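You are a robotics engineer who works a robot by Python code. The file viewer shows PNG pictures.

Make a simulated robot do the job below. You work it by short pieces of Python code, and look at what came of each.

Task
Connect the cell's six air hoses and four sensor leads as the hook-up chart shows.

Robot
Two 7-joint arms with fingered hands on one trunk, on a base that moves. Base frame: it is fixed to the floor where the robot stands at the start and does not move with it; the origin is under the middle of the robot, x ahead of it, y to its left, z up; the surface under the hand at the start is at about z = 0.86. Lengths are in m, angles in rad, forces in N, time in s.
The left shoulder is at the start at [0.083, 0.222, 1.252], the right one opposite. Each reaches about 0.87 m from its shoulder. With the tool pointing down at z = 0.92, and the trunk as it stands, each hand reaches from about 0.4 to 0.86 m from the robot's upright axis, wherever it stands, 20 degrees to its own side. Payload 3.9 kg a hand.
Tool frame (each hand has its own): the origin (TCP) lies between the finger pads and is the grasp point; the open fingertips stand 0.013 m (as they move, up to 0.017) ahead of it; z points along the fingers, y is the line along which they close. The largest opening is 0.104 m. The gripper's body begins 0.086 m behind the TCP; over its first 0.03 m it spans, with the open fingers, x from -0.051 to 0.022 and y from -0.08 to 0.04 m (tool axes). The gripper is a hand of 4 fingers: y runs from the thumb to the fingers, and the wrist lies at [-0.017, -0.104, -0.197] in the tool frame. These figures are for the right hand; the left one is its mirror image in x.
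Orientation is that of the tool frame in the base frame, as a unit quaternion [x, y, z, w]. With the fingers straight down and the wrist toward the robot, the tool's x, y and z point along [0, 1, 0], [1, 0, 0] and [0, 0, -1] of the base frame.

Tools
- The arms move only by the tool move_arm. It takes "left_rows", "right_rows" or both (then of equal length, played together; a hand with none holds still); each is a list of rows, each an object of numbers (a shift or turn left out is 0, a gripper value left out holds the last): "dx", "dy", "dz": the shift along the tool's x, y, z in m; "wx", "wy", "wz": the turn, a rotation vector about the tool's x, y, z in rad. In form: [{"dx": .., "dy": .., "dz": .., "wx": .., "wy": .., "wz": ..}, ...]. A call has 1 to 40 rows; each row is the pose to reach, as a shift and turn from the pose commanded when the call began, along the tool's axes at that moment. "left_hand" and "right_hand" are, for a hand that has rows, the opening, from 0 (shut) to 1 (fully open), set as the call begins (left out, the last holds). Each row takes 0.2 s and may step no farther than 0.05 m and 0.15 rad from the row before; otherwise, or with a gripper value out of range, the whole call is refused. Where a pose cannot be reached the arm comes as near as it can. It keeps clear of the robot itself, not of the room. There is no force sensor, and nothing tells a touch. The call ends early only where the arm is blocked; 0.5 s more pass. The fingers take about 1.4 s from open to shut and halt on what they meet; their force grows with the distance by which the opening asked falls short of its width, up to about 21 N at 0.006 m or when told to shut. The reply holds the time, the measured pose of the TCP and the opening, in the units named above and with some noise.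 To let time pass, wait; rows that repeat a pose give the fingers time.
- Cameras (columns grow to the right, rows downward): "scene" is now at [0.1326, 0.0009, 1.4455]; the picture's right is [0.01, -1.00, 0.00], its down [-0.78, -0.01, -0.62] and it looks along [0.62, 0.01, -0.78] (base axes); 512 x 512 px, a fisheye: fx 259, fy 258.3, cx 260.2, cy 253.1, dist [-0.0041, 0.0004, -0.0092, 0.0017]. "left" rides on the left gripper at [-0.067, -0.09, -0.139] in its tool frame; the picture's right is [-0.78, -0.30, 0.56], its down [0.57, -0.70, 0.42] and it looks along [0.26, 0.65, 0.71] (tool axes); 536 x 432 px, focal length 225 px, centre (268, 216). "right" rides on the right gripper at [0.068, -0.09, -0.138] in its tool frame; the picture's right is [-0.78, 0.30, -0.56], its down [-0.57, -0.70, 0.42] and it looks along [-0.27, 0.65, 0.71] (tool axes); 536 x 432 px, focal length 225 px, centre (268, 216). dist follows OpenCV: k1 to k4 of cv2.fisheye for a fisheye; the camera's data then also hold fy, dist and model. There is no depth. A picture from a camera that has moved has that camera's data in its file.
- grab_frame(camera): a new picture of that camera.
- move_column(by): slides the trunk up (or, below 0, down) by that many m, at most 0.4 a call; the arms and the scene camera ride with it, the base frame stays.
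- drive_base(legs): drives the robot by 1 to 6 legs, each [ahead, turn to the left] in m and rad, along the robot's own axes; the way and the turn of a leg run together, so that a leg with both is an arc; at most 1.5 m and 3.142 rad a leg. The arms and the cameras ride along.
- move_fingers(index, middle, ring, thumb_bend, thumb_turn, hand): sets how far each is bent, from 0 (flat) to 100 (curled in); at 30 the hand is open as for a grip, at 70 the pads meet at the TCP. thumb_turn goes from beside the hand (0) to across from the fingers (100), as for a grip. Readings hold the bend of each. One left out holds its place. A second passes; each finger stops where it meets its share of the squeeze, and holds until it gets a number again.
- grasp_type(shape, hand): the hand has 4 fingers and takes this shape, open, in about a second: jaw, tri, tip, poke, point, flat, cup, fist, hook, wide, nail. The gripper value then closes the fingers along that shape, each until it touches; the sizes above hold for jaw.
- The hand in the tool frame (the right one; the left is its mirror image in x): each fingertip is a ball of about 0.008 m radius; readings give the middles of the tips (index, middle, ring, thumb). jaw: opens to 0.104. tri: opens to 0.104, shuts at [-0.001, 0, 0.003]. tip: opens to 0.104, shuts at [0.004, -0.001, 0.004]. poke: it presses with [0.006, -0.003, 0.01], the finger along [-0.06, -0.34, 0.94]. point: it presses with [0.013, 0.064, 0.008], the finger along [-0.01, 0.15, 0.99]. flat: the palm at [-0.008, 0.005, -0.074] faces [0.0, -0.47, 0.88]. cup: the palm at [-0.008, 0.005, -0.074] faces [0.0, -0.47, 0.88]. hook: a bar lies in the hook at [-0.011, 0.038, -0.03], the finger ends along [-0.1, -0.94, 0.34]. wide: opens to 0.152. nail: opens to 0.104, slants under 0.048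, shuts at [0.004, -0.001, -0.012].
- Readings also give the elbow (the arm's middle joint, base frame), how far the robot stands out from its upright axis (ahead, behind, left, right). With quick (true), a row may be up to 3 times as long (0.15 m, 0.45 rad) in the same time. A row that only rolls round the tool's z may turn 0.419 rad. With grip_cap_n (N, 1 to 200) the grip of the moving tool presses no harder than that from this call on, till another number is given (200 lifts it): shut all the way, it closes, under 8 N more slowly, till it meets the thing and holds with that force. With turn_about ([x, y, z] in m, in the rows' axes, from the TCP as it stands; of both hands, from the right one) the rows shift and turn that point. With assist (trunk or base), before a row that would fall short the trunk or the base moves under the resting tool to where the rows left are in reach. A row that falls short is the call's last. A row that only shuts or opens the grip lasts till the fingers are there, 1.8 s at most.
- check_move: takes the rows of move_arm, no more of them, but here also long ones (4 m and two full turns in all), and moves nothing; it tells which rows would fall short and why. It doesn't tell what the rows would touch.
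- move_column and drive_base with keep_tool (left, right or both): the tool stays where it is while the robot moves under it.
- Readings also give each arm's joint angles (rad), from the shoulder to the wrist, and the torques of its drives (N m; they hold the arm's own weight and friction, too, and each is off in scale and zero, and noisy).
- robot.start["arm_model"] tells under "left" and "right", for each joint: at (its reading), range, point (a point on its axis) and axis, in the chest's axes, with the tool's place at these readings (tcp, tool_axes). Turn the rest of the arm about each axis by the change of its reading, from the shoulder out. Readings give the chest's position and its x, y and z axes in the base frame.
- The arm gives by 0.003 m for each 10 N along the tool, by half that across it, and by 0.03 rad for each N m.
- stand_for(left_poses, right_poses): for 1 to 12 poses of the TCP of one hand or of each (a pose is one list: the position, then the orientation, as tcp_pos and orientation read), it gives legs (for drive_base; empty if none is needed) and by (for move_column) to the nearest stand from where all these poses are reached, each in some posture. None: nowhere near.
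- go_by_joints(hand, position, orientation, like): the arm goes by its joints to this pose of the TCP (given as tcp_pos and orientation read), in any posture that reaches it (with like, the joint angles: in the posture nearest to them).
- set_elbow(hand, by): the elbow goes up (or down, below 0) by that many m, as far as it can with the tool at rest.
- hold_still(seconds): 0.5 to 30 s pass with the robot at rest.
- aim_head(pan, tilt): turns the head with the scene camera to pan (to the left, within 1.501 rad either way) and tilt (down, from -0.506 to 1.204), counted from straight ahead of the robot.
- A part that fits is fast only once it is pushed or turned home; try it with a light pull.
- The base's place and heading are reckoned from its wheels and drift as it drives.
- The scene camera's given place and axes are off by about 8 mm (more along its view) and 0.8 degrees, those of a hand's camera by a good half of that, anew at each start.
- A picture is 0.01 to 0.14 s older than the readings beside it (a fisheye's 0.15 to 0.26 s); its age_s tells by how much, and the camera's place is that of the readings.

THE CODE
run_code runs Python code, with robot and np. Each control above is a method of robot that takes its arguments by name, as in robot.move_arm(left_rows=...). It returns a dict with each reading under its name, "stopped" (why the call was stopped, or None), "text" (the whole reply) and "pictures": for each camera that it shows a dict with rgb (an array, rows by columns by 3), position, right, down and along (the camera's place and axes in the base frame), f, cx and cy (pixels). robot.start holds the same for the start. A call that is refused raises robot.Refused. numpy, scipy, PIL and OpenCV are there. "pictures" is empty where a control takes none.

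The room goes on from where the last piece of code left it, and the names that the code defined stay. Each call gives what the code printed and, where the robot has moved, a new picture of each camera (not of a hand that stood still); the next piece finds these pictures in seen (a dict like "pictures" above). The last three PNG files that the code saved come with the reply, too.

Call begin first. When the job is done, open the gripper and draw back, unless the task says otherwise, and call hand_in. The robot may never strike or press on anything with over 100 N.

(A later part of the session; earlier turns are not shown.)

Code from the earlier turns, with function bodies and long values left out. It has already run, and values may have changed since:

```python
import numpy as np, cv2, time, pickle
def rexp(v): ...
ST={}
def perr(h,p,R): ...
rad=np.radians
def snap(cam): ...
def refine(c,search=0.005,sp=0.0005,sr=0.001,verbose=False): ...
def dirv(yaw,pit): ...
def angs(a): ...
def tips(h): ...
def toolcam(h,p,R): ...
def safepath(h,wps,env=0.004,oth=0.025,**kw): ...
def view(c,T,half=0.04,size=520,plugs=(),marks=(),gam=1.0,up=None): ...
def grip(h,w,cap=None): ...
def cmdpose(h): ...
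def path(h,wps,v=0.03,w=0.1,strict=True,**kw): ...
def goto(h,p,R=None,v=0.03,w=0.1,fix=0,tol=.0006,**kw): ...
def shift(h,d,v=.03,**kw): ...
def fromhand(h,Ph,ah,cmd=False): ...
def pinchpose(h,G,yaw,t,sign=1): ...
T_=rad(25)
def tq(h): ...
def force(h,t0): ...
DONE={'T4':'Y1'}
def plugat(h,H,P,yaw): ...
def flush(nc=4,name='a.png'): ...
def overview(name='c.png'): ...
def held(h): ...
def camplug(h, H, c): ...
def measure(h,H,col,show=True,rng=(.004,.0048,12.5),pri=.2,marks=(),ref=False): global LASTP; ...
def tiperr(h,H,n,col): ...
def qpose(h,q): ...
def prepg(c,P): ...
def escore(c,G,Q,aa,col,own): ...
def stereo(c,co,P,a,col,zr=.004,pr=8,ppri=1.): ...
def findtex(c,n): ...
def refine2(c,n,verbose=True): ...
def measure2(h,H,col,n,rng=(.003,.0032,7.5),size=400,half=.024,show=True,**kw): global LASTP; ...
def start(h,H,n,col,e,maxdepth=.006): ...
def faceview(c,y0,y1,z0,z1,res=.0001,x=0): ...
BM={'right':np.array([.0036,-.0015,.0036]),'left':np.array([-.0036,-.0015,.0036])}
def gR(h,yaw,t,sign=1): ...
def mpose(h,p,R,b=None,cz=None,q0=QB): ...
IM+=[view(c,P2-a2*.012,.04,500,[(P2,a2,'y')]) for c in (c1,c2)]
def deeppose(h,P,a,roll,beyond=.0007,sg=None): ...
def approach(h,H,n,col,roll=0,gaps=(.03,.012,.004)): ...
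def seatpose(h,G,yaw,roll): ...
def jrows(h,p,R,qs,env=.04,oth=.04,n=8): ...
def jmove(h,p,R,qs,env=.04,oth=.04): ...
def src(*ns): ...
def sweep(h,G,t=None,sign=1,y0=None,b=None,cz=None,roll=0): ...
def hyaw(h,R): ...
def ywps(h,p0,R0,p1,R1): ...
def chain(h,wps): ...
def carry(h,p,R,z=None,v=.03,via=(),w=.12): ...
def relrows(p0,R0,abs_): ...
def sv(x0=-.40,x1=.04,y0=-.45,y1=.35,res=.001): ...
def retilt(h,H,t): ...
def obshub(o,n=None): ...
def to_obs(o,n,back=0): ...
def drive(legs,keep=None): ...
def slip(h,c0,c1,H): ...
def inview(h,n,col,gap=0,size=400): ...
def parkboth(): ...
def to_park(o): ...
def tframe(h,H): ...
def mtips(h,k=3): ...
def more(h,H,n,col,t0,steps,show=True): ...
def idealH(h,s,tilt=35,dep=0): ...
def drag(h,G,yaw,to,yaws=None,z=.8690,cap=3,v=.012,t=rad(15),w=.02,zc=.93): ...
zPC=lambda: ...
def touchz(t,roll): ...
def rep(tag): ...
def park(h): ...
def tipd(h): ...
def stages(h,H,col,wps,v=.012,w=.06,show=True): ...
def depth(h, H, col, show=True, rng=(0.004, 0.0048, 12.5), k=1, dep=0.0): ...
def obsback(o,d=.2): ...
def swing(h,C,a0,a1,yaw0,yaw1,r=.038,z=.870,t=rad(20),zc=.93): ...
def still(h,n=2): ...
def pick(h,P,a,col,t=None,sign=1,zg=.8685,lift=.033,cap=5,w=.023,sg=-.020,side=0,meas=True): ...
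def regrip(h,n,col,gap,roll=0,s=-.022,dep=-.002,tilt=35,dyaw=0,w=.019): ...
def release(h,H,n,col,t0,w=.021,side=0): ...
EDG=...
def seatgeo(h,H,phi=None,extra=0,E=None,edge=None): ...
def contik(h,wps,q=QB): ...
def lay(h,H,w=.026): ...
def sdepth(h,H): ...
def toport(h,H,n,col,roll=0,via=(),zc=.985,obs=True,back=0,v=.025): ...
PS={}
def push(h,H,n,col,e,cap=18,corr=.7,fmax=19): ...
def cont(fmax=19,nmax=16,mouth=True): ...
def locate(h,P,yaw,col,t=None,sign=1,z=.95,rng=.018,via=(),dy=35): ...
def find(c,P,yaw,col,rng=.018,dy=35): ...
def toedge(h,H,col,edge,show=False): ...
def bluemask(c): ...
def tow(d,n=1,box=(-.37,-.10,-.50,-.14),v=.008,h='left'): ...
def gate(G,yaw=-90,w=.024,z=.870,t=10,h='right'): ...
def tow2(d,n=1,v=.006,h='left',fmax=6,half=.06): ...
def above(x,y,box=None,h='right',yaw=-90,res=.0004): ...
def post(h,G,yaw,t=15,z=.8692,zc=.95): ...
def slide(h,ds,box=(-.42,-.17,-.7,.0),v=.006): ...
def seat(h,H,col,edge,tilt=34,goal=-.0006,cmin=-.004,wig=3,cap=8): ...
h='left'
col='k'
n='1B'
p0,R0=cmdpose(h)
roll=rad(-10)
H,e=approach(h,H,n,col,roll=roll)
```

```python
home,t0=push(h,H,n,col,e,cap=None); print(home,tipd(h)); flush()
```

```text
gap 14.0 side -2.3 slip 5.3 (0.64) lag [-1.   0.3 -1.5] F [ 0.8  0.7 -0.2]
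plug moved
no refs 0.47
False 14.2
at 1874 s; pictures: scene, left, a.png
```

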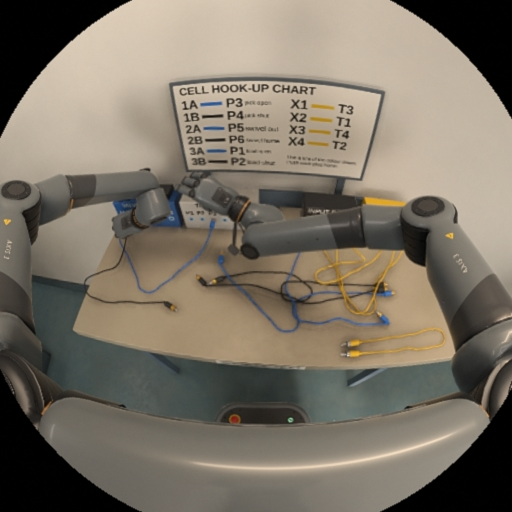

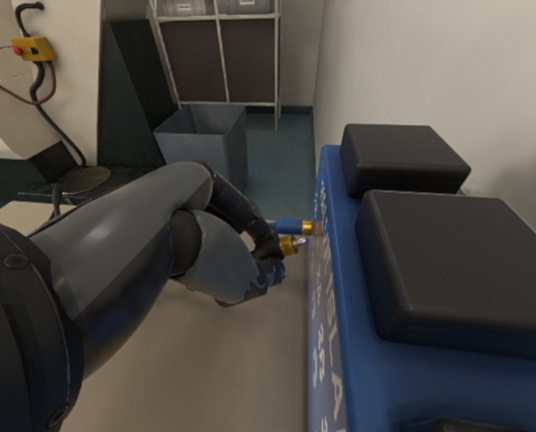

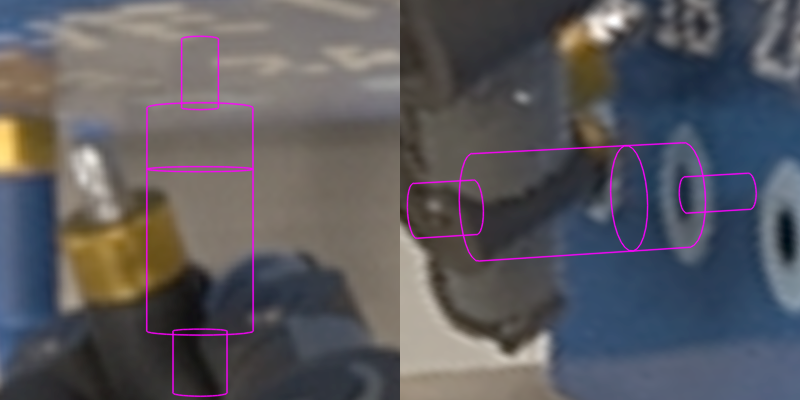

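```python
shift(h,[-.03,0,.004],v=.008); shift(h,[-.05,0,.02],v=.012)
def laycaged(h,G,yaw,z=.92):
    carry(h,*pinchpose(h,np.r_[G,.90],rad(yaw),T_),z=z,v=.02); safepath(h,[pinchpose(h,np.r_[G,.872],rad(yaw),T_)],v=.008)
    grip(h,.012); grip(h,.026); shift(h,[0,0,.03],v=.01)
laycaged(h,[-.185,.268],-10)
P,a,ok=locate(h,[-.17,.27],rad(10),col,z=None); print(ok); flush()
```

```text
edge ds 0.2 dy 0.1 dyaw 4.1 score 0.66
located [-0.1562  0.2775] yaw 33.5 coarse 0.132 fit 0.194 moved 1.4 mm
True
at 1884 s; pictures: scene, left, a.png
```

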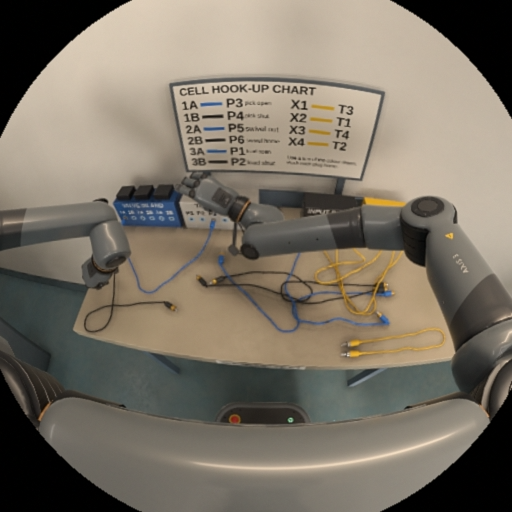

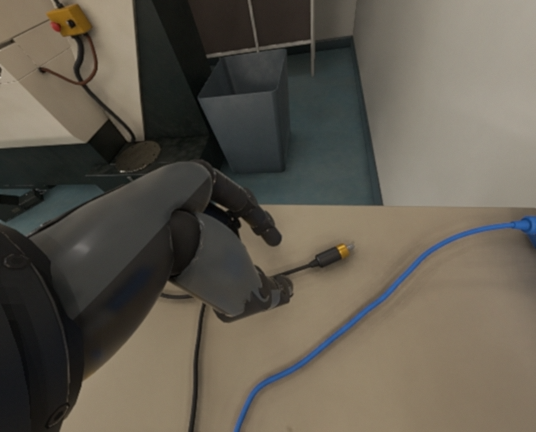

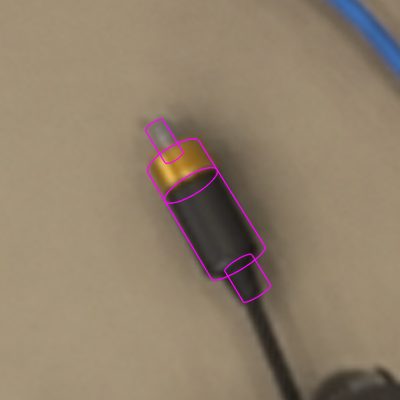

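```python
def seat(h,H,col,edge,tilt=34,goal=.0005,cmin=-.003,wig=2.5,cap=8):
    if tilt: H=retilt(h,H,rad(tilt))
    p,R,d,off,H2=seatgeo(h,H,edge=edge); n=R@tframe(h,H)[0]; E=np.array(EDG[edge][0]); ax=dirv(rad(EDG[edge][1]),0)
    safepath(h,[(p+d*.022,R)]); assert held(h)
    c=refine(snap(h)); Pc=camplug(h,H,c)[0]; p=p-np.clip(Pc-fromhand(h,*H)[0],-.002,.002)
    def wg(u,bias):
        pc=p+bias+d*u; C=pc+R@BM[h]; W=[rexp(n*rad(w)) for w in (wig,-wig,0)]
        path(h,[(pc,R)]+[(C+Qw@(pc-C),Qw@R) for Qw in W],v=.001,w=.06)
        e=perr(h,p,R)[0]; return -e@d,e-d*(e@d)-ax*(e@ax)
    u=max(off,.002)+.004; goto(h,p+d*u,R,v=.006); bias=np.zeros(3)
    for k in range(2):
        rem,lat=wg(u,bias); bias=bias+.7*lat-.7*d*(rem-u); print('  free %.1f/%.1f'%(rem*1000,u*1000),(lat*1000).round(1)); u-=.001
    t0=tq(h); c0=snap(h); u=min(u-.001,.0026); goto(h,p+bias+d*u,R,v=.0015); grip(h,0,cap=2); print('off %.1f'%(off*1000)); Fm=0
    while True:
        rem,lat=wg(u,bias); c=snap(h); s=slip(h,c0,c,H); F=force(h,t0); Fd=max(-F@d,0)
        print('  cmd %.1f at %.1f'%(u*1000,rem*1000),'lat',(lat*1000).round(1),'F',F,'%.1f'%Fd,'slip %.1f %.1f (%.2f)'%(s[0]*1000,s[1]*1000,s[2]),tipd(h))
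        if rem<goal or abs(s[1])>.0022 or u<=cmin+1e-5 or np.linalg.norm(F)>15: break
        u=max(u-float(np.clip(.6*(rem-goal)+.0002,.0004,.001)),cmin)
        if rem>.002: bias=bias+.3*lat
    IM.append(view(c,E+ax*.008,.03,400,[fromhand(h,*H2)+(col,)],[E]))
    shift(h,d*max(rem-u-.0005,0),v=.002); grip(h,0,cap=cap); shift(h,d*.02,v=.006); print('seated',tipd(h),ST[h+'_gripper_width'])
    return H2
P,a,ok=locate(h,P,angs(a)[0],col,z=None)
H=pick(h,P,a,col,lift=.015)
if held(h) and tipd(h)>23:
    stages(h,H,col,[plugat(h,H,[-.16,.285,.885],rad(0))],show=False)
    toedge(h,H,col,'Ll'); H=seat(h,H,col,'Ll'); H=measure(h,H,col)
flush()
```

```text
edge ds 0.2 dy 1.2 dyaw -1.2 score 0.80
located [-0.158   0.2779] yaw 30.0 coarse 0.179 fit 0.253 moved 0.7 mm
down [ 1.3 -0.1 -0.2] [-0.1 -0.6 -1.4] closed 0.0052 25.1 -2.6 | 0.0047 25.1 -3.3 | 0.006 25.2 -1.9 | 0.005 25.8 -1.5 | 0.0049 25.8 0.2 | up 0.0049 25.8
edge ds 0.5 dy 0.8 dyaw -3.8 score 0.82
off by height 5.2
 at [-0.186  0.283  0.892] tips 25.8 0.0049 [ 0.03 -0.14  0.98]
 at [-0.175  0.316  0.9  ] tips 25.8 0.0049 [0.   0.02 1.  ]
 at [-0.175  0.353  0.885] tips 25.8 0.0049 [ 0.24 -1.81  0.93]
no ports
  free 10.2/9.0 [ 0.  -0.6  0.4]
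  free 7.6/8.0 [ 0.   1.1 -0.8]
off 5.0
  cmd 2.6 at 4.4 lat [ 0.  -0.7  0.5] F [ 1.5 -1.6 -6.1] 5.8 slip -0.6 -0.2 (0.98) 26.0
  cmd 1.6 at 3.0 lat [ 0.   1.2 -0.9] F [ 0.7 -0.2 -5.6] 4.5 slip -0.5 -0.1 (0.98) 26.0
  cmd 0.6 at 1.1 lat [ 0.   1.1 -0.9] F [ 1.   0.4 -6.9] 5.2 slip -0.6 -0.5 (0.98) 25.8
  cmd 0.1 at 0.8 lat [ 0.   1.  -0.8] F [ 1.3  0.2 -6.7] 5.2 slip -0.4 -0.4 (0.98) 25.8
  cmd -0.3 at 0.1 lat [ 0.   1.1 -0.8] F [ 1.6  0.2 -8.1] 6.3 slip -0.7 -0.3 (0.98) 25.8
seated 24.2 0.0049
edge ds -0.7 dy -1.6 dyaw 7.3 score 0.79
at 1917 s; pictures: scene, left, a.png
```

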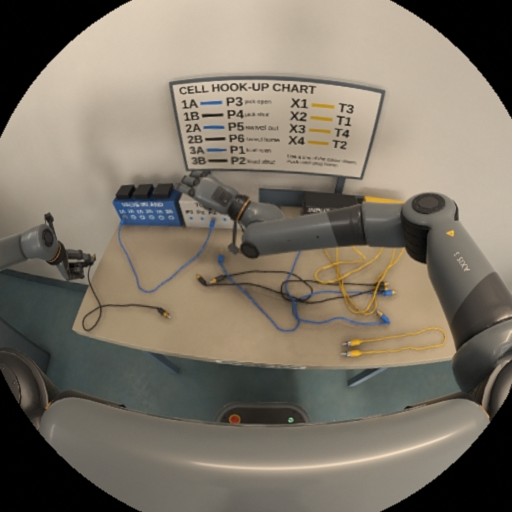

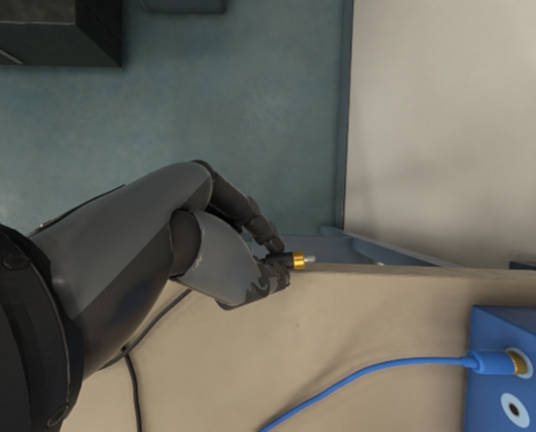

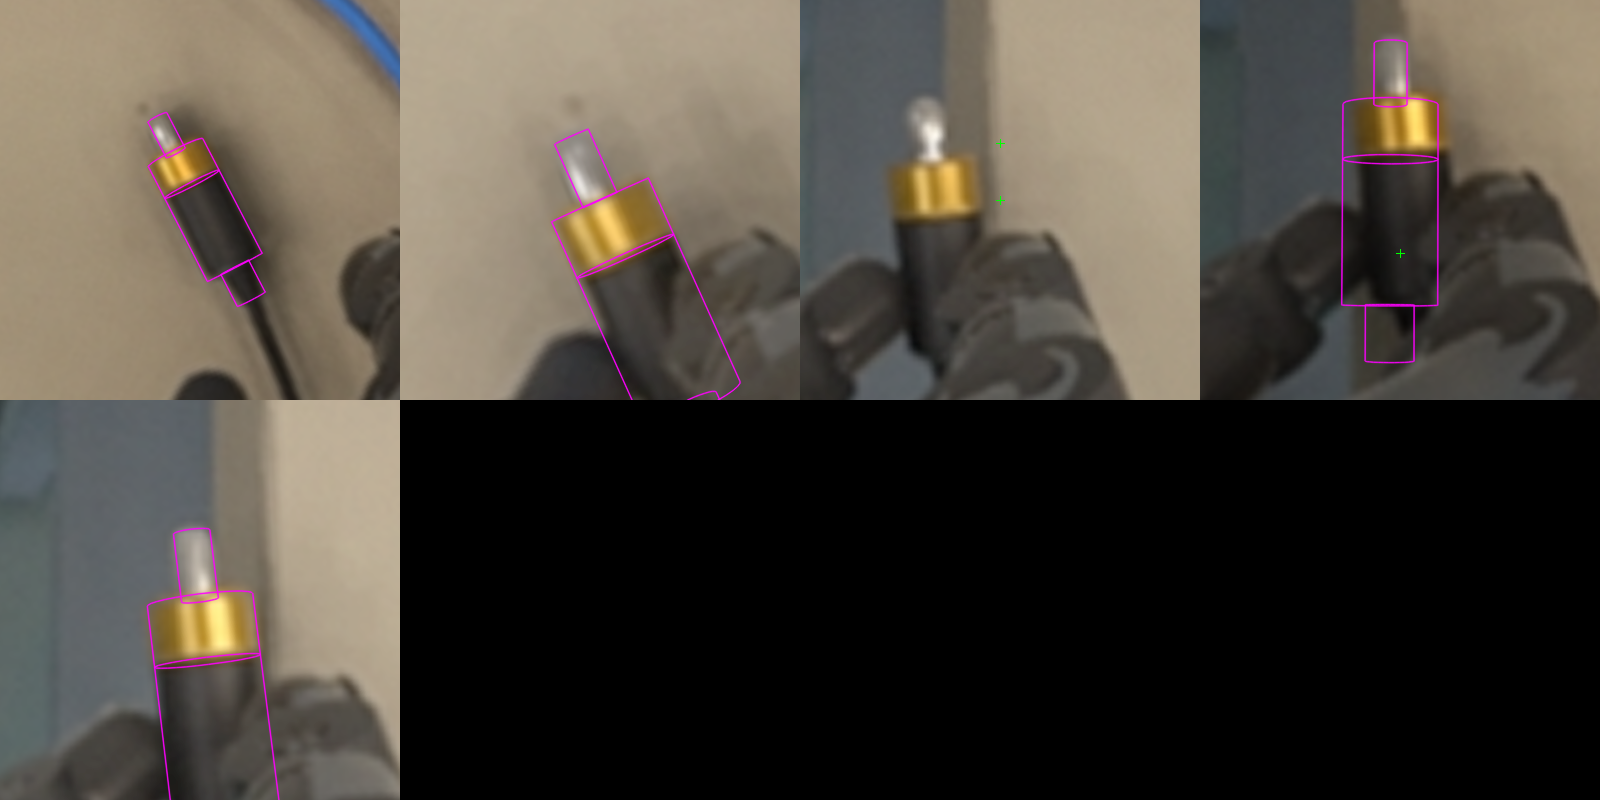

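```python
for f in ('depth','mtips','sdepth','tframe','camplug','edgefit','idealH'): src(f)
print(H,tips(h))
```

```text
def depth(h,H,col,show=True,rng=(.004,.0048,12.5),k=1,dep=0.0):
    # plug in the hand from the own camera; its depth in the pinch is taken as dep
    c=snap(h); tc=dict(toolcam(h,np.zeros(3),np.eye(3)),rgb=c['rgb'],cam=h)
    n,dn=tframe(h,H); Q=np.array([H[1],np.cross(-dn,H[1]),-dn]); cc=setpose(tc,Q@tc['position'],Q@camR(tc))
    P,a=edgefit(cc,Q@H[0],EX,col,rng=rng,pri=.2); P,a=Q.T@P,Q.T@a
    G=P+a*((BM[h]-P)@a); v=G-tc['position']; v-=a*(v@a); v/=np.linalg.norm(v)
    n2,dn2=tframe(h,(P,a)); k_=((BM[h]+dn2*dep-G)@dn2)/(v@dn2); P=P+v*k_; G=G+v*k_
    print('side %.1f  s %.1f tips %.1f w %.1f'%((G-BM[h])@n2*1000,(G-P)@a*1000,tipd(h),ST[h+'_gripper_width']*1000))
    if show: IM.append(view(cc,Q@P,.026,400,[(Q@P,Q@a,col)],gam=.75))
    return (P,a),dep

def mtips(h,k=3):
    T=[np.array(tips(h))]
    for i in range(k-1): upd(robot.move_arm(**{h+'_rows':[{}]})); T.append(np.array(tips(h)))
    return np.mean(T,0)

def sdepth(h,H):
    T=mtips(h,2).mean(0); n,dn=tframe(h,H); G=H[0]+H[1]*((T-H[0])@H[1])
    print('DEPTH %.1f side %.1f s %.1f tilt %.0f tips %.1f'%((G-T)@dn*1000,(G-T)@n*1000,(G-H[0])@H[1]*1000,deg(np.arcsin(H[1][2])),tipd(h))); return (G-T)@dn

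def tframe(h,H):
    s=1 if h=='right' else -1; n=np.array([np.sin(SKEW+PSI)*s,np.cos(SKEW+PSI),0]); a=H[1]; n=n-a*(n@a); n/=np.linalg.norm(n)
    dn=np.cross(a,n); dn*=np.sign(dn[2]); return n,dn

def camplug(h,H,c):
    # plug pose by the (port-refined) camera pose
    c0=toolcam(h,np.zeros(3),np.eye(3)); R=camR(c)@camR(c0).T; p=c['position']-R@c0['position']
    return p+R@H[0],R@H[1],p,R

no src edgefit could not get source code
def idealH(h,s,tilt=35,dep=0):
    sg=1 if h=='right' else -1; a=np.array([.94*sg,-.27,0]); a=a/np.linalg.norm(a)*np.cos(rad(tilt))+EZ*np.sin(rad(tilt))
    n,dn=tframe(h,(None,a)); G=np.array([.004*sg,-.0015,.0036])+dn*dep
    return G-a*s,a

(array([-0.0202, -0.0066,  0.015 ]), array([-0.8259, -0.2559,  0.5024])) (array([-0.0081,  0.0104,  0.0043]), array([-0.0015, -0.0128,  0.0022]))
at 1917 s; pictures: none, as the robot has not moved
```

```python
SIDE0={'left':.0011,'right':.0}
def mdepth(h,H,T=None):
    T=mtips(h,2).mean(0) if T is None else T; C=toolcam(h,np.zeros(3),np.eye(3))['position']; n,dn=tframe(h,H)
    G=H[0]+H[1]*((T-H[0])@H[1]); v=G-C; v-=H[1]*(v@H[1]); v/=np.linalg.norm(v)
    k=(SIDE0[h]-(G-T)@n)/(v@n); return float((G+v*k-T)@dn),(H[0]+v*k,H[1])
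dep,Hm=mdepth(h,H); print(dep,Hm); sdepth(h,H)
```

```text
0.006483247938577607 (array([-0.0185, -0.0043,  0.0189]), array([-0.8259, -0.2559,  0.5024]))
DEPTH 2.0 side -0.6 s -20.0 tilt 30 tips 24.2
at 1918 s; pictures: scene
```

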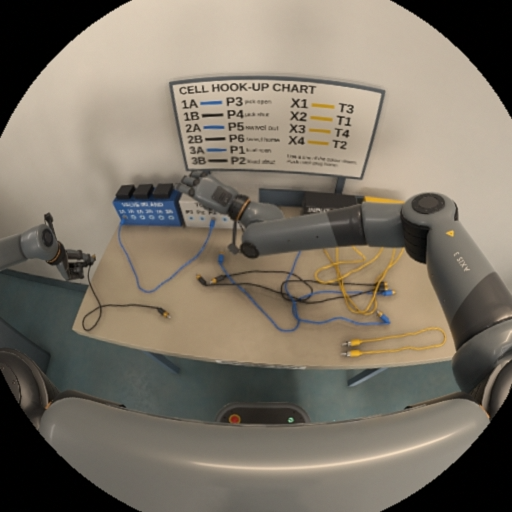

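```python
def seat(h,H,col,edge,tilt=34,goal=-.003,cmin=-.005,wig=3,cap=8,smax=.0013,u0=.0015):
    if tilt: H=retilt(h,H,rad(tilt))
    p,R,d,off,H2=seatgeo(h,H,edge=edge); n=R@tframe(h,H)[0]; E=np.array(EDG[edge][0]); ax=dirv(rad(EDG[edge][1]),0)
    safepath(h,[(p+d*.022,R)]); assert held(h)
    c=refine(snap(h)); Pc=camplug(h,H,c)[0]; p=p-np.clip(Pc-fromhand(h,*H)[0],-.002,.002)
    def wg(u,bias):
        pc=p+bias+d*u; C=pc+R@BM[h]; W=[rexp(n*rad(w)) for w in (wig,-wig,0)]
        path(h,[(pc,R)]+[(C+Qw@(pc-C),Qw@R) for Qw in W],v=.001,w=.06)
        e=perr(h,p,R)[0]; return -e@d,e-d*(e@d)-ax*(e@ax)
    u=max(off,.002)+.004; goto(h,p+d*u,R,v=.006); bias=np.zeros(3)
    for k in range(2):
        rem,lat=wg(u,bias); bias=bias+.5*lat-.5*d*(rem-u); print('  free %.1f/%.1f'%(rem*1000,u*1000),(lat*1000).round(1)); u-=.001
    t0=tq(h); c0=snap(h); u=min(u-.001,u0); goto(h,p+bias+d*u,R,v=.0015); grip(h,0,cap=2); print('off %.1f'%(off*1000)); Fm=0
    while True:
        rem,lat=wg(u,bias); c=snap(h); s=slip(h,c0,c,H); F=force(h,t0); Fd=max(-F@d,0)
        print('  cmd %.1f at %.1f'%(u*1000,rem*1000),'lat',(lat*1000).round(1),'F',F,'%.1f'%Fd,'slip %.1f %.1f (%.2f)'%(s[0]*1000,s[1]*1000,s[2]),tipd(h),(np.mean(tips(h),0)*1000).round(1))
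        if rem<goal or s[1]*(1 if h=='left' else -1)>smax or abs(s[1])>.003 or u<=cmin+1e-5 or np.linalg.norm(F)>15: break
        u=max(u-.0006,cmin); bias=bias+.2*lat
    IM.append(view(c,E+ax*.008,.03,400,[fromhand(h,*H2)+(col,)],[E]))
    shift(h,d*max(rem-u-.0005,0),v=.002); grip(h,0,cap=cap); shift(h,d*.02,v=.006); print('seated',tipd(h),ST[h+'_gripper_width'])
    return H2
EDG['Ll']=([-0.17,0.3372,0.86],0,38)
Hm=(H[0]+(Hm[0]-H[0])*.5,H[1])
H=seat(h,Hm,col,'Ll',u0=.001); H=measure(h,H,col); print(mdepth(h,H)[0]); flush()
```

```text
free 8.0/7.3 [ 0.   1.1 -0.9]
  free 5.4/6.3 [ 0. -0.  0.]
off 3.3
  cmd 1.0 at 2.5 lat [ 0.   0.1 -0.1] F [-1.9 -2.2 -0.9] 2.1 slip -0.6 -0.5 (0.99) 26.8 [-4.1 -2.2  4.8]
  cmd 0.4 at 2.1 lat [ 0.   0.2 -0.2] F [-0.7 -1.  -2.6] 2.7 slip -0.6 -0.6 (0.99) 26.8 [-4.1 -2.2  4.8]
  cmd -0.2 at 2.2 lat [ 0.   1.3 -1. ] F [-1.  -0.9 -3.6] 3.4 slip -0.6 -0.4 (0.99) 27.2 [-3.8 -1.8  4.2]
  cmd -0.8 at 1.8 lat [ 0.   1.  -0.8] F [-0.6  0.2 -2.1] 1.5 slip -0.6 -0.4 (0.99) 25.9 [-4.3 -2.6  3.4]
  cmd -1.4 at 0.3 lat [ 0.   0.1 -0.1] F [-1.  -0.3 -1.4] 1.3 slip -0.5 -0.4 (0.99) 25.9 [-4.3 -2.6  3.4]
  cmd -2.0 at 0.2 lat [ 0.   0.2 -0.2] F [-1.1 -0.5 -1.4] 1.4 slip -0.7 -0.2 (0.99) 25.9 [-4.3 -2.6  3.4]
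  cmd -2.6 at -1.1 lat [-0.  -0.1  0.1] F [-1.   1.6 -0.6] 0.0 slip -1.1 0.4 (0.99) 25.9 [-4.3 -2.6  3.4]
  cmd -3.2 at -2.3 lat [-0.  -0.3  0.3] F [-1.1 -1.5  0.9] 0.2 slip -0.8 1.5 (0.99) 26.7 [-3.6 -1.8  4.4]
seated 24.5 0.0039
edge ds 0.1 dy 1.3 dyaw -1.2 score 0.82
-0.001909799436143286
at 1939 s; pictures: scene, left, a.png
```

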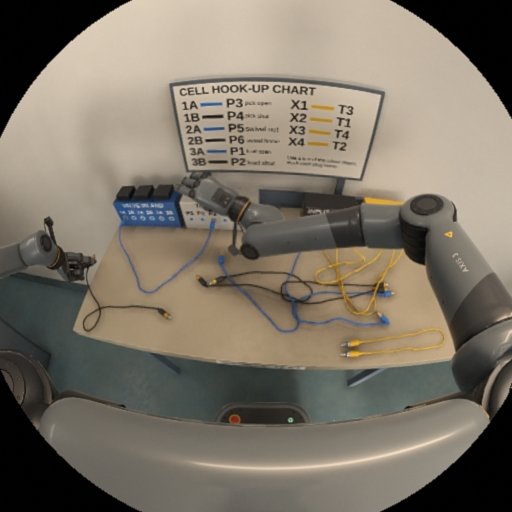

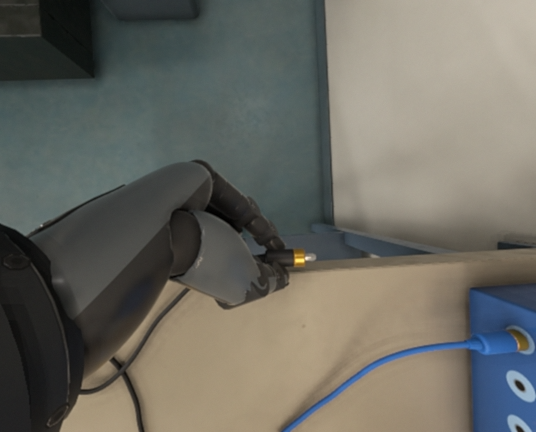

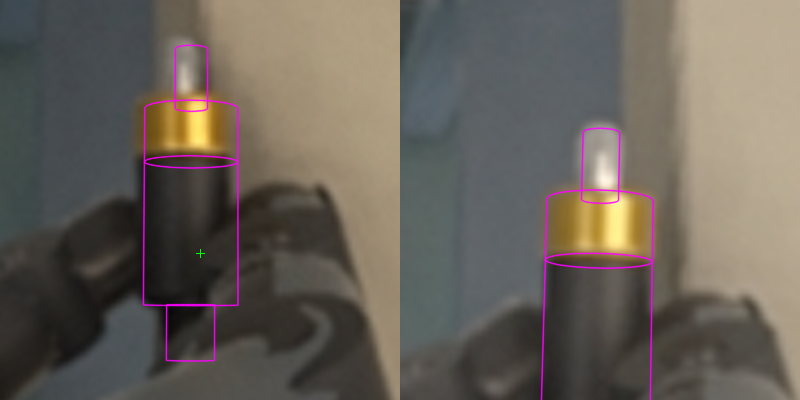

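```python
p0,R0=cmdpose(h)
H=toport(h,H,n,col,roll=roll,via=[(p0+[0,0,.06],R0)],zc=.96); print(tipd(h),mdepth(h,H)[0])
if tipd(h)>23:
    H,e=approach(h,H,n,col,roll=roll); print(tipd(h)); sdepth(h,H)
flush()
```

```text
ref 3 None [ 0.3  1.4  0.5  1.1 -0.3 -0.1] | edge ds -0.3 dy 0.4 dyaw -8.5 score 0.84
stereo dz 1.4 dpitch -2.3  scores 0.63 0.69
   tip-port mm [-51.5  -4.    2.2] angles [-6.2 -2.1] lag [ 1.2  1.1 -0.6]
ref 3 None [-0.  -0.6  0.8  0.1 -0.2 -0.4] | edge ds 0.3 dy 0.4 dyaw -0.6 score 0.79
stereo dz -0.1 dpitch 3.6  scores 0.59 0.82
   tip-port mm [-40.5  -1.4   1.6] angles [-2.7  3.7] lag [-0.6 -0.4  0.6]
DEPTH -1.9 side 1.4 s -20.6 tilt 31 tips 24.3
24.3 -0.002558415827161969
ref 3 None [-1.2  0.8  0.8  1.   0.5 -0.4] | edge ds 0.1 dy 0.2 dyaw -0.2 score 0.78
stereo dz 0.2 dpitch -0.4  scores 0.58 0.81
   tip-port mm [-29.3  -0.4   0.3] angles [ 0.6 -0.4] lag [-1.8  1.3  0.7]
ref 2 0.86 [-0.1  0.5  0.3  0.3 -0.1  0.3] | edge ds -0.1 dy 0.3 dyaw -0.8 score 0.74
stereo dz 0.6 dpitch -0.4  scores 0.54 0.61
   tip-port mm [-12.6  -0.2   0.7] angles [-0.  -0.3] lag [0.5 0.7 0.2]
ref 1 0.75 [-0.6  0.1 -0.   0.   0.3  0.3] | edge ds -0.2 dy 0.1 dyaw -0.1 score 0.72
stereo dz 0.3 dpitch -0.5  scores 0.52 0.41
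   tip-port mm [-4.1 -0.1  0.2] angles [ 0.1 -0.5] lag [ 0.  -0.8 -0.2]
24.3
DEPTH -2.6 side 1.0 s -20.6 tilt 32 tips 24.3
at 1949 s; pictures: scene, left, a.png
```

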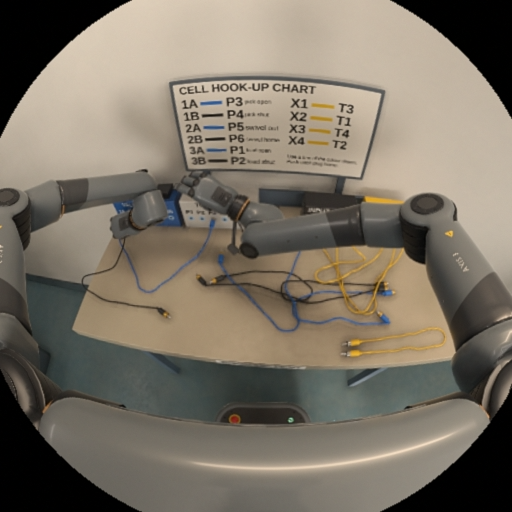

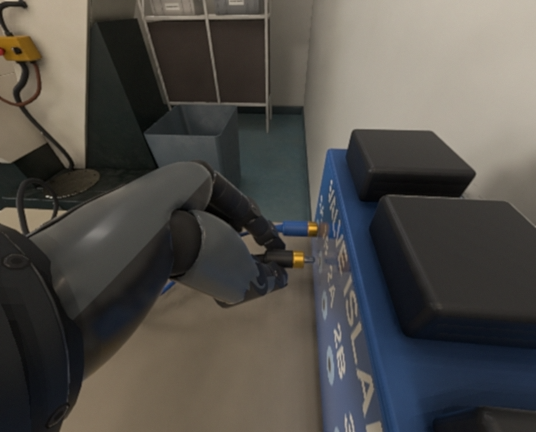

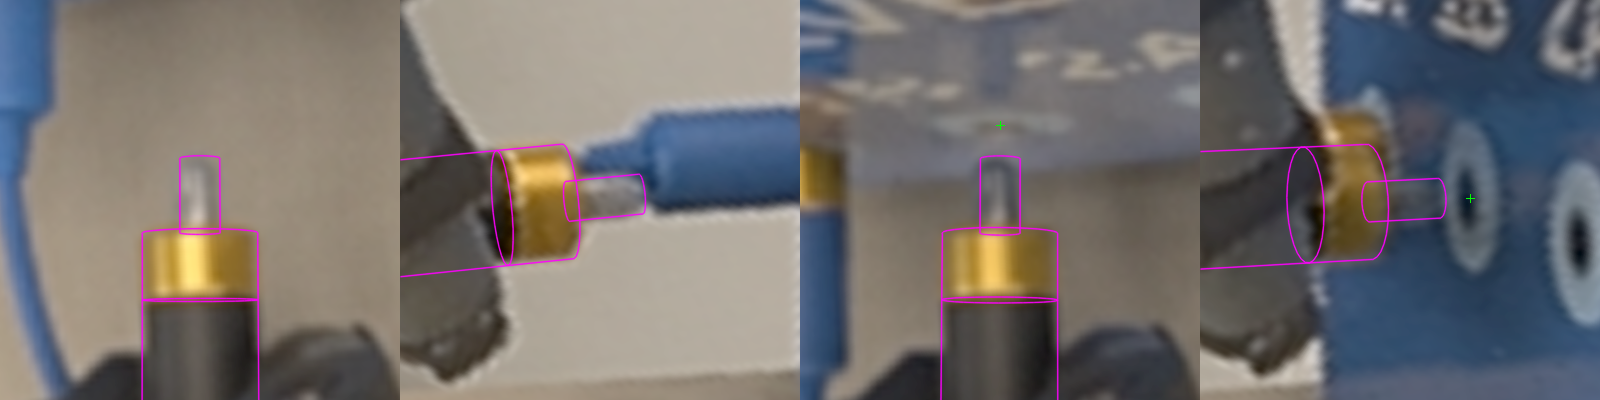

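```python
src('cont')
home,t0=push(h,H,n,col,e,cap=None,fmax=4.5); print(home,tipd(h),PS['g']); flush()
```

```text
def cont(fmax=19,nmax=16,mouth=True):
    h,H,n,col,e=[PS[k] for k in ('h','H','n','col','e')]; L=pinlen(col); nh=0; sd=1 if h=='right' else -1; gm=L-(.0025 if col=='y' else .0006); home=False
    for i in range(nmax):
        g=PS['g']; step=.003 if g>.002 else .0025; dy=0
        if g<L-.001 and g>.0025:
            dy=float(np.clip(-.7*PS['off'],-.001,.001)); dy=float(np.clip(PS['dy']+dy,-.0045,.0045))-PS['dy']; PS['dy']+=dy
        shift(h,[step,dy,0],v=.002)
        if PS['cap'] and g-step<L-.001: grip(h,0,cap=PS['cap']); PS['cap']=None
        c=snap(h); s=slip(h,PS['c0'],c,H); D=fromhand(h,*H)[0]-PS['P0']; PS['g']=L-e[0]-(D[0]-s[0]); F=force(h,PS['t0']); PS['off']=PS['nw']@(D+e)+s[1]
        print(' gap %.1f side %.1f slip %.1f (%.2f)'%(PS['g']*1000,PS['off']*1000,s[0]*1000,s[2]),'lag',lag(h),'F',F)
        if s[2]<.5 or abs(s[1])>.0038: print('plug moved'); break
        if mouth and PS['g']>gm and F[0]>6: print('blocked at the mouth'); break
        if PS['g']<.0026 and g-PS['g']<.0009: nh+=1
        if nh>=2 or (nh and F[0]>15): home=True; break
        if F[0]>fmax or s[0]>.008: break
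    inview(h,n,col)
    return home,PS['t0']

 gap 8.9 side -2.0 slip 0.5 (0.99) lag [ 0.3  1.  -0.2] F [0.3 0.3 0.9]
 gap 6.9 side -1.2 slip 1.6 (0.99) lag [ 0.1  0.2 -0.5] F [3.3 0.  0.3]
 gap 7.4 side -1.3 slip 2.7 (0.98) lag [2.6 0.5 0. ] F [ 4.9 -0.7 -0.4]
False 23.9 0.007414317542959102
at 1952 s; pictures: scene, left, a.png
```

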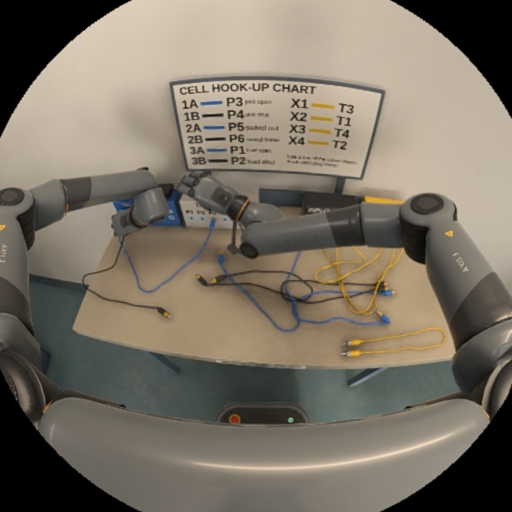

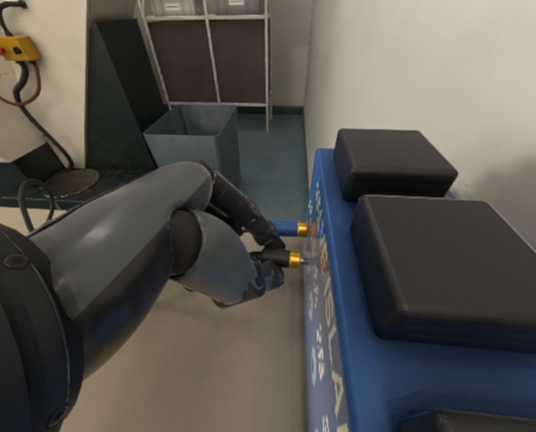

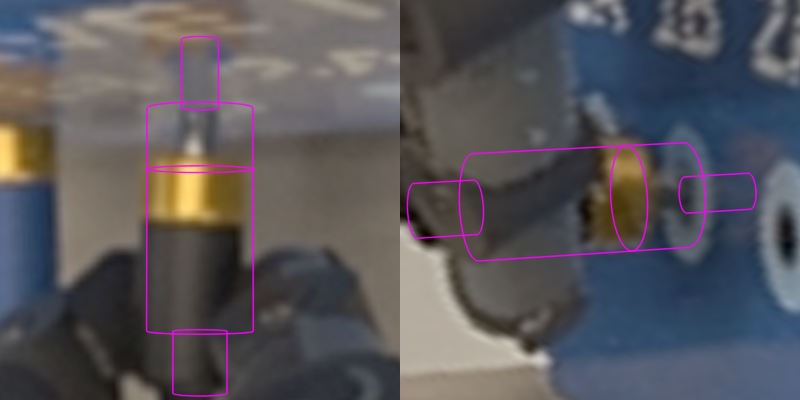

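```python
grip(h,0,cap=16); print(tipd(h),force(h,t0))
if tipd(h)>21: home,t0=cont(19); print(home,tipd(h),PS['g'])
else: inview(h,n,col)
flush()
```

```text
22.1 [ 3.8 -1.5 -0.8]
 gap 6.2 side 0.4 slip 4.8 (0.94) lag [ 2.3 -1.4 -0.4] F [ 6.7 -1.3 -0.6]
 gap 6.0 side 0.1 slip 6.0 (0.93) lag [ 3.9 -1.2 -0.9] F [ 8.6 -1.5 -0.2]
 gap 5.3 side 1.3 slip 7.4 (0.92) lag [ 4.7 -3.4  0.2] F [11.  -1.1  1. ]
 gap 6.1 side 1.8 slip 9.0 (0.91) lag [ 6.9 -4.  -0.4] F [13.9 -2.5  1.7]
no refs 0.29
False 21.3 0.006053936641715161
at 1956 s; pictures: scene, left, a.png
```

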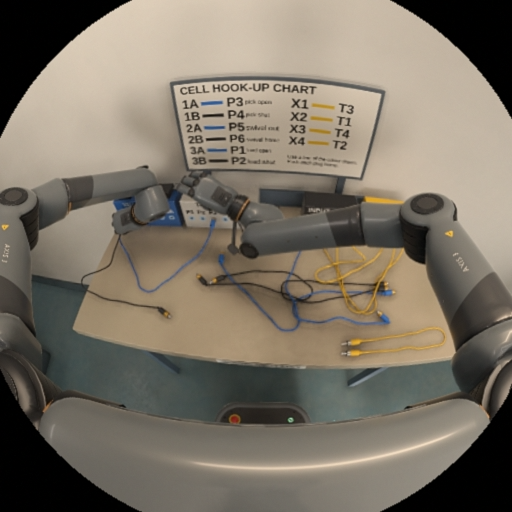

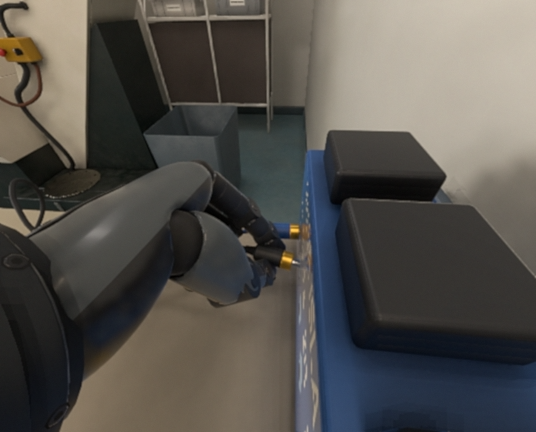

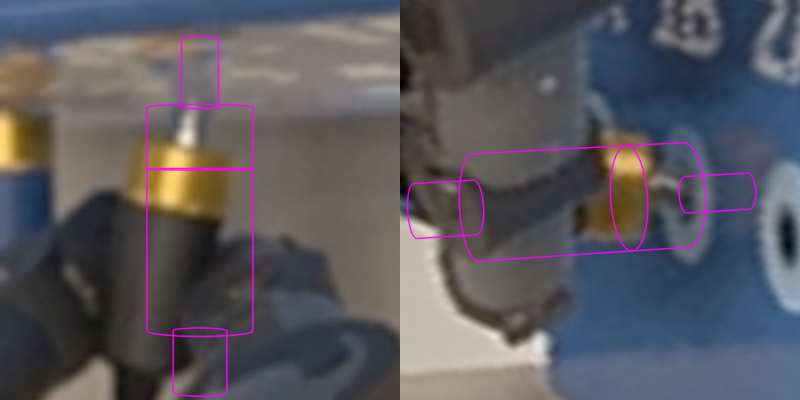

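```python
more(h,H,n,col,t0,[(-4,-3,-1),(0,-2,-1.5)]); print(tipd(h)); flush()
```

```text
(-4, -3, -1) lag [ 3.9 -3.7 -0.7] F [ 9.  -4.  -0.6] [ 0.0056 -0.0042 -0.0005]
no refs 0.39
(0, -2, -1.5) lag [ 4.4 -4.7 -0.7] F [ 8.4 -4.9  0. ] [ 0.0049 -0.004  -0.0005]
no refs 0.36
20.4
at 1958 s; pictures: scene, left, a.png
```

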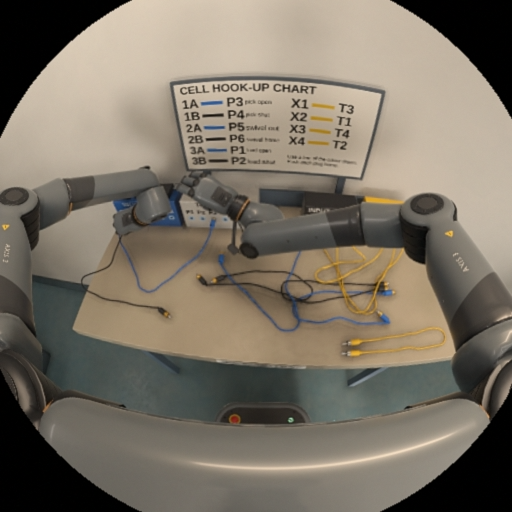

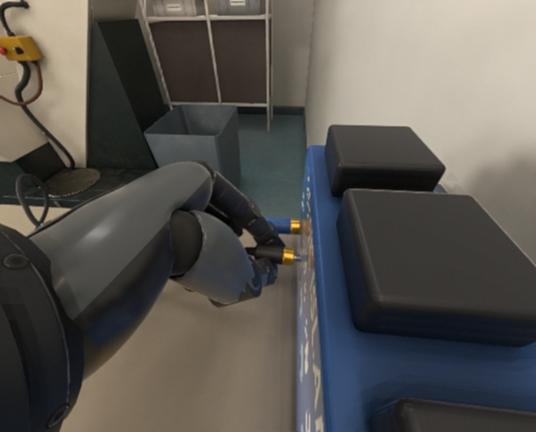

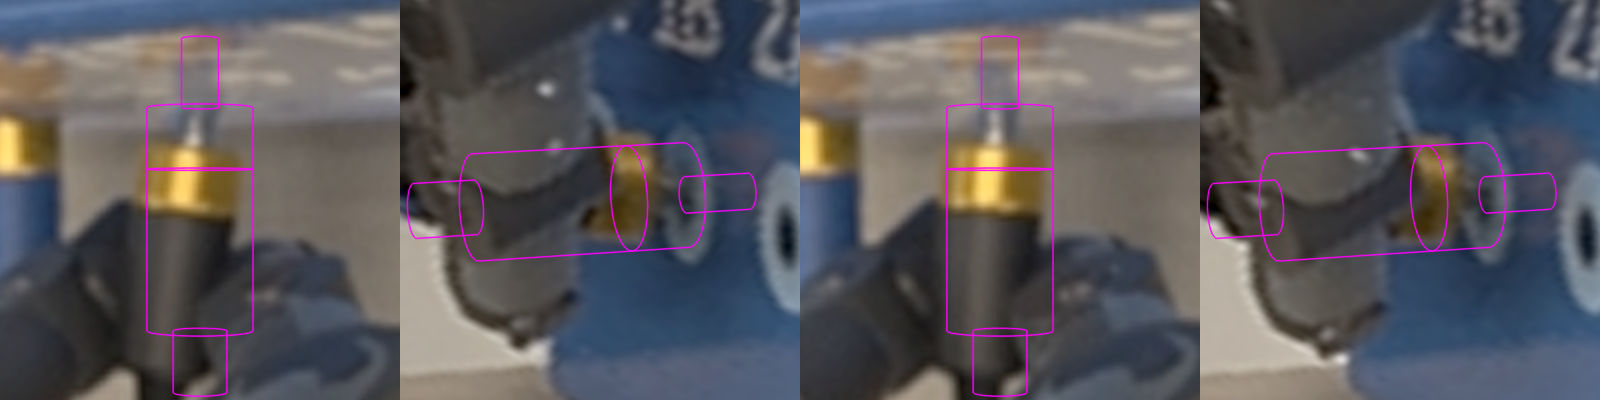

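```python
more(h,H,n,col,t0,[(2,-.7,-.7),(2,0,-.3)]); print(tipd(h)); flush()
```

```text
(2, -0.7, -0.7) lag [ 4.9 -3.9  0. ] F [10.3 -4.7 -0.8] [ 0.0049 -0.004  -0.0005]
no refs 0.25
(2, 0, -0.3) lag [ 5.9 -4.5 -0.6] F [11.7 -5.   0.4] [ 0.0049 -0.004  -0.0005]
no refs 0.11
20.4
at 1959 s; pictures: scene, a.png
```

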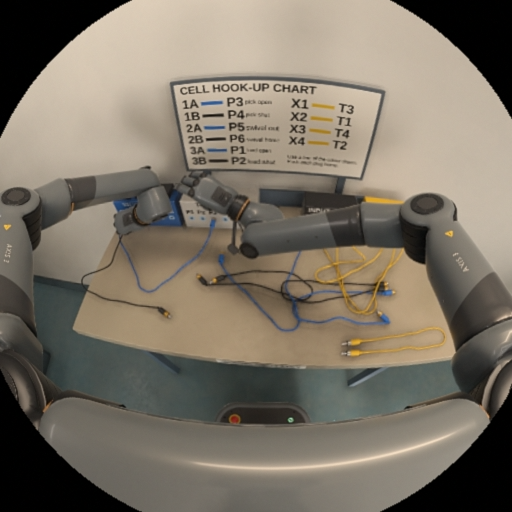

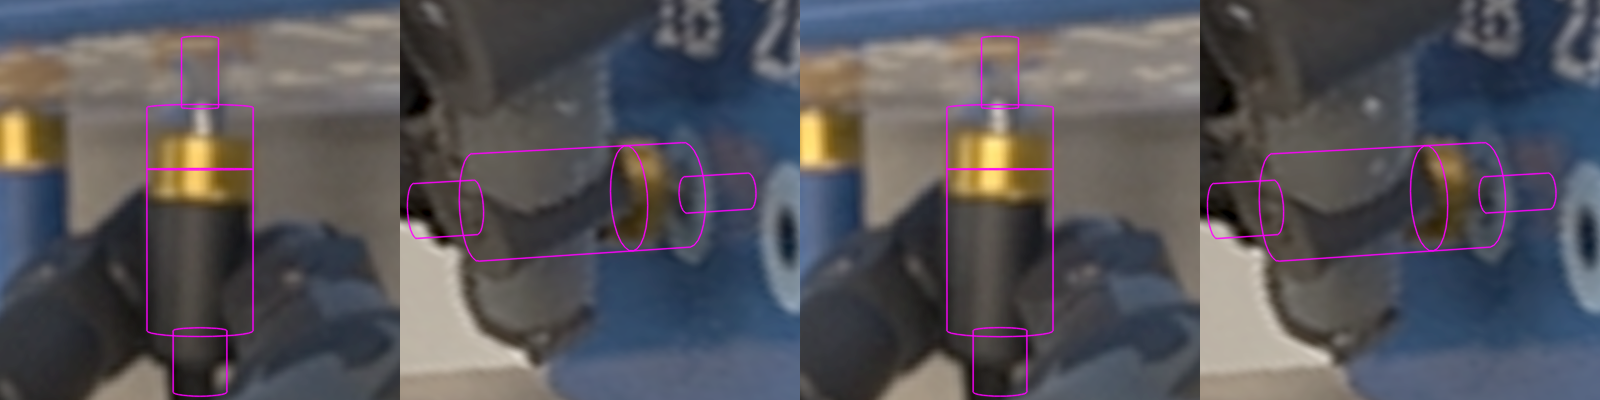

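```python
more(h,H,n,col,t0,[(2,0,-.3),(2,0,0)]); print(tipd(h)); flush()
```

```text
(2, 0, -0.3) lag [ 4.9 -4.1 -1. ] F [10.2 -4.2 -1.1] [ 0.0049 -0.004  -0.0005]
no refs None
(2, 0, 0) lag [ 5.  -4.6 -0.1] F [11.6 -4.4  0.4] [ 0.0049 -0.004  -0.0005]
no refs None
20.4
at 1960 s; pictures: scene, left, a.png
```

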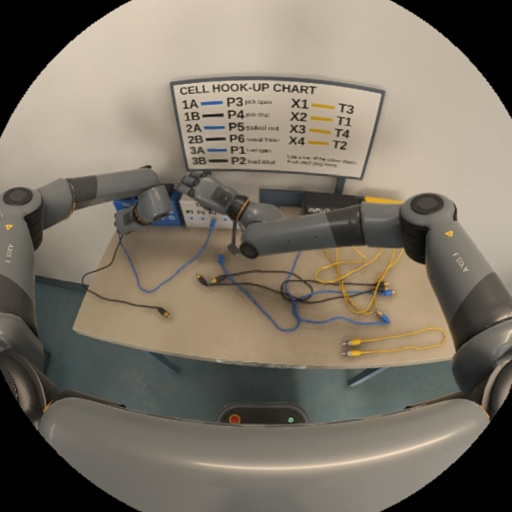

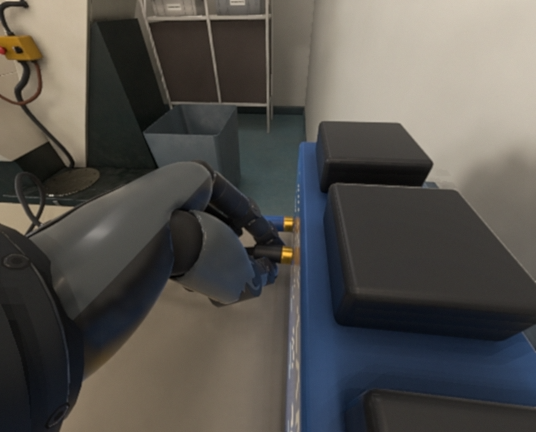

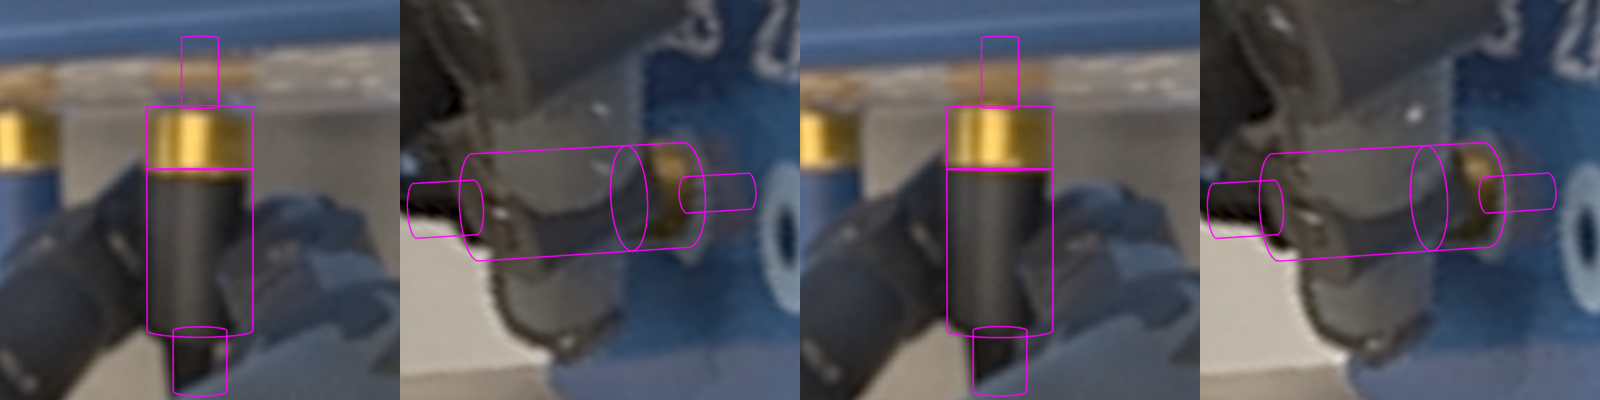

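```python
more(h,H,n,col,t0,[(2,0,0),(1.5,0,0)],show=False); inview(h,n,col)
release(h,H,n,col,t0,w=.019); flush()
```

```text
(2, 0, 0) lag [ 5.7 -4.   0.6] F [14.2 -4.   0.8] [ 0.005  -0.0035  0.0007]
(1.5, 0, 0) lag [ 7.3 -4.6  0.8] F [15.5 -4.1  1.3] [ 0.0061 -0.0034 -0.0003]
no refs None
pull F [-5.3 -3.   1.4] from [ 1.5 -2.2  1.2] moved -1.5
at 1968 s; pictures: scene, left, a.png
```

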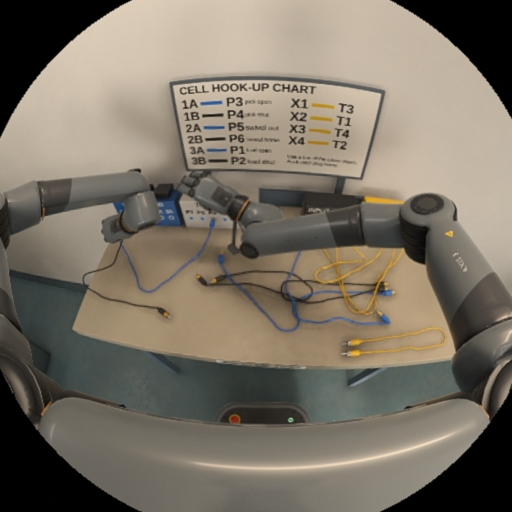

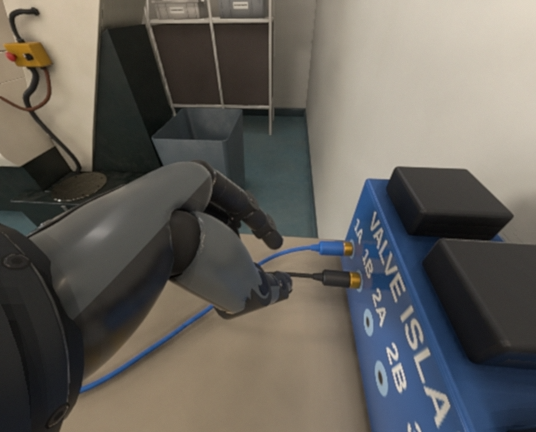

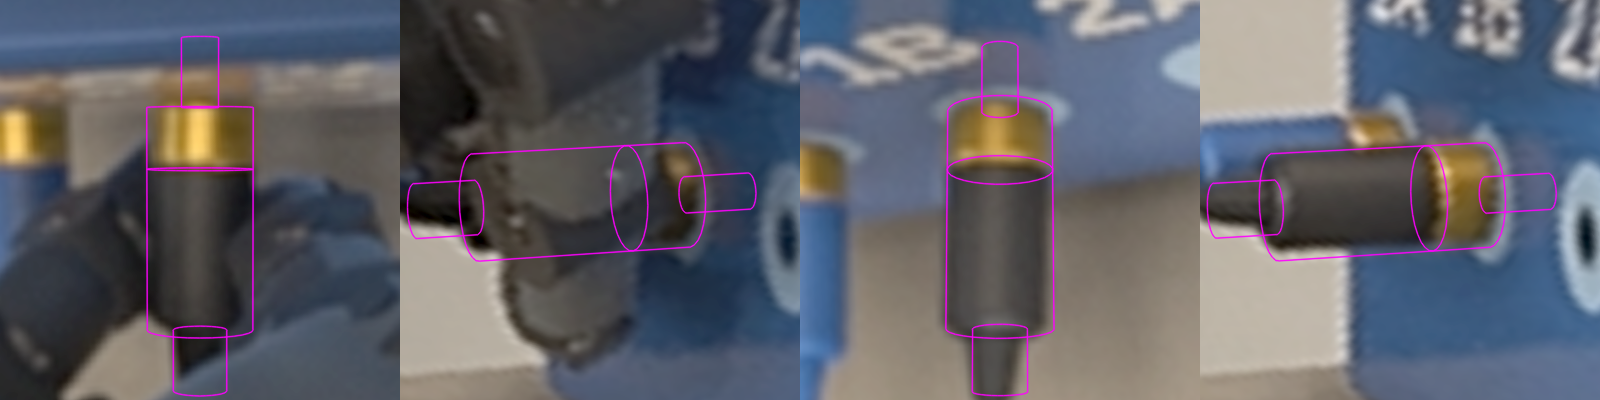

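```python
DONE['1B']='K1a'
shift(h,[0,0,.04],v=.02); carry(h,*park(h),z=1.0,v=.05); to_park('right'); overview()
```

```text
at 1983 s; pictures: scene, right, left, c.png
```

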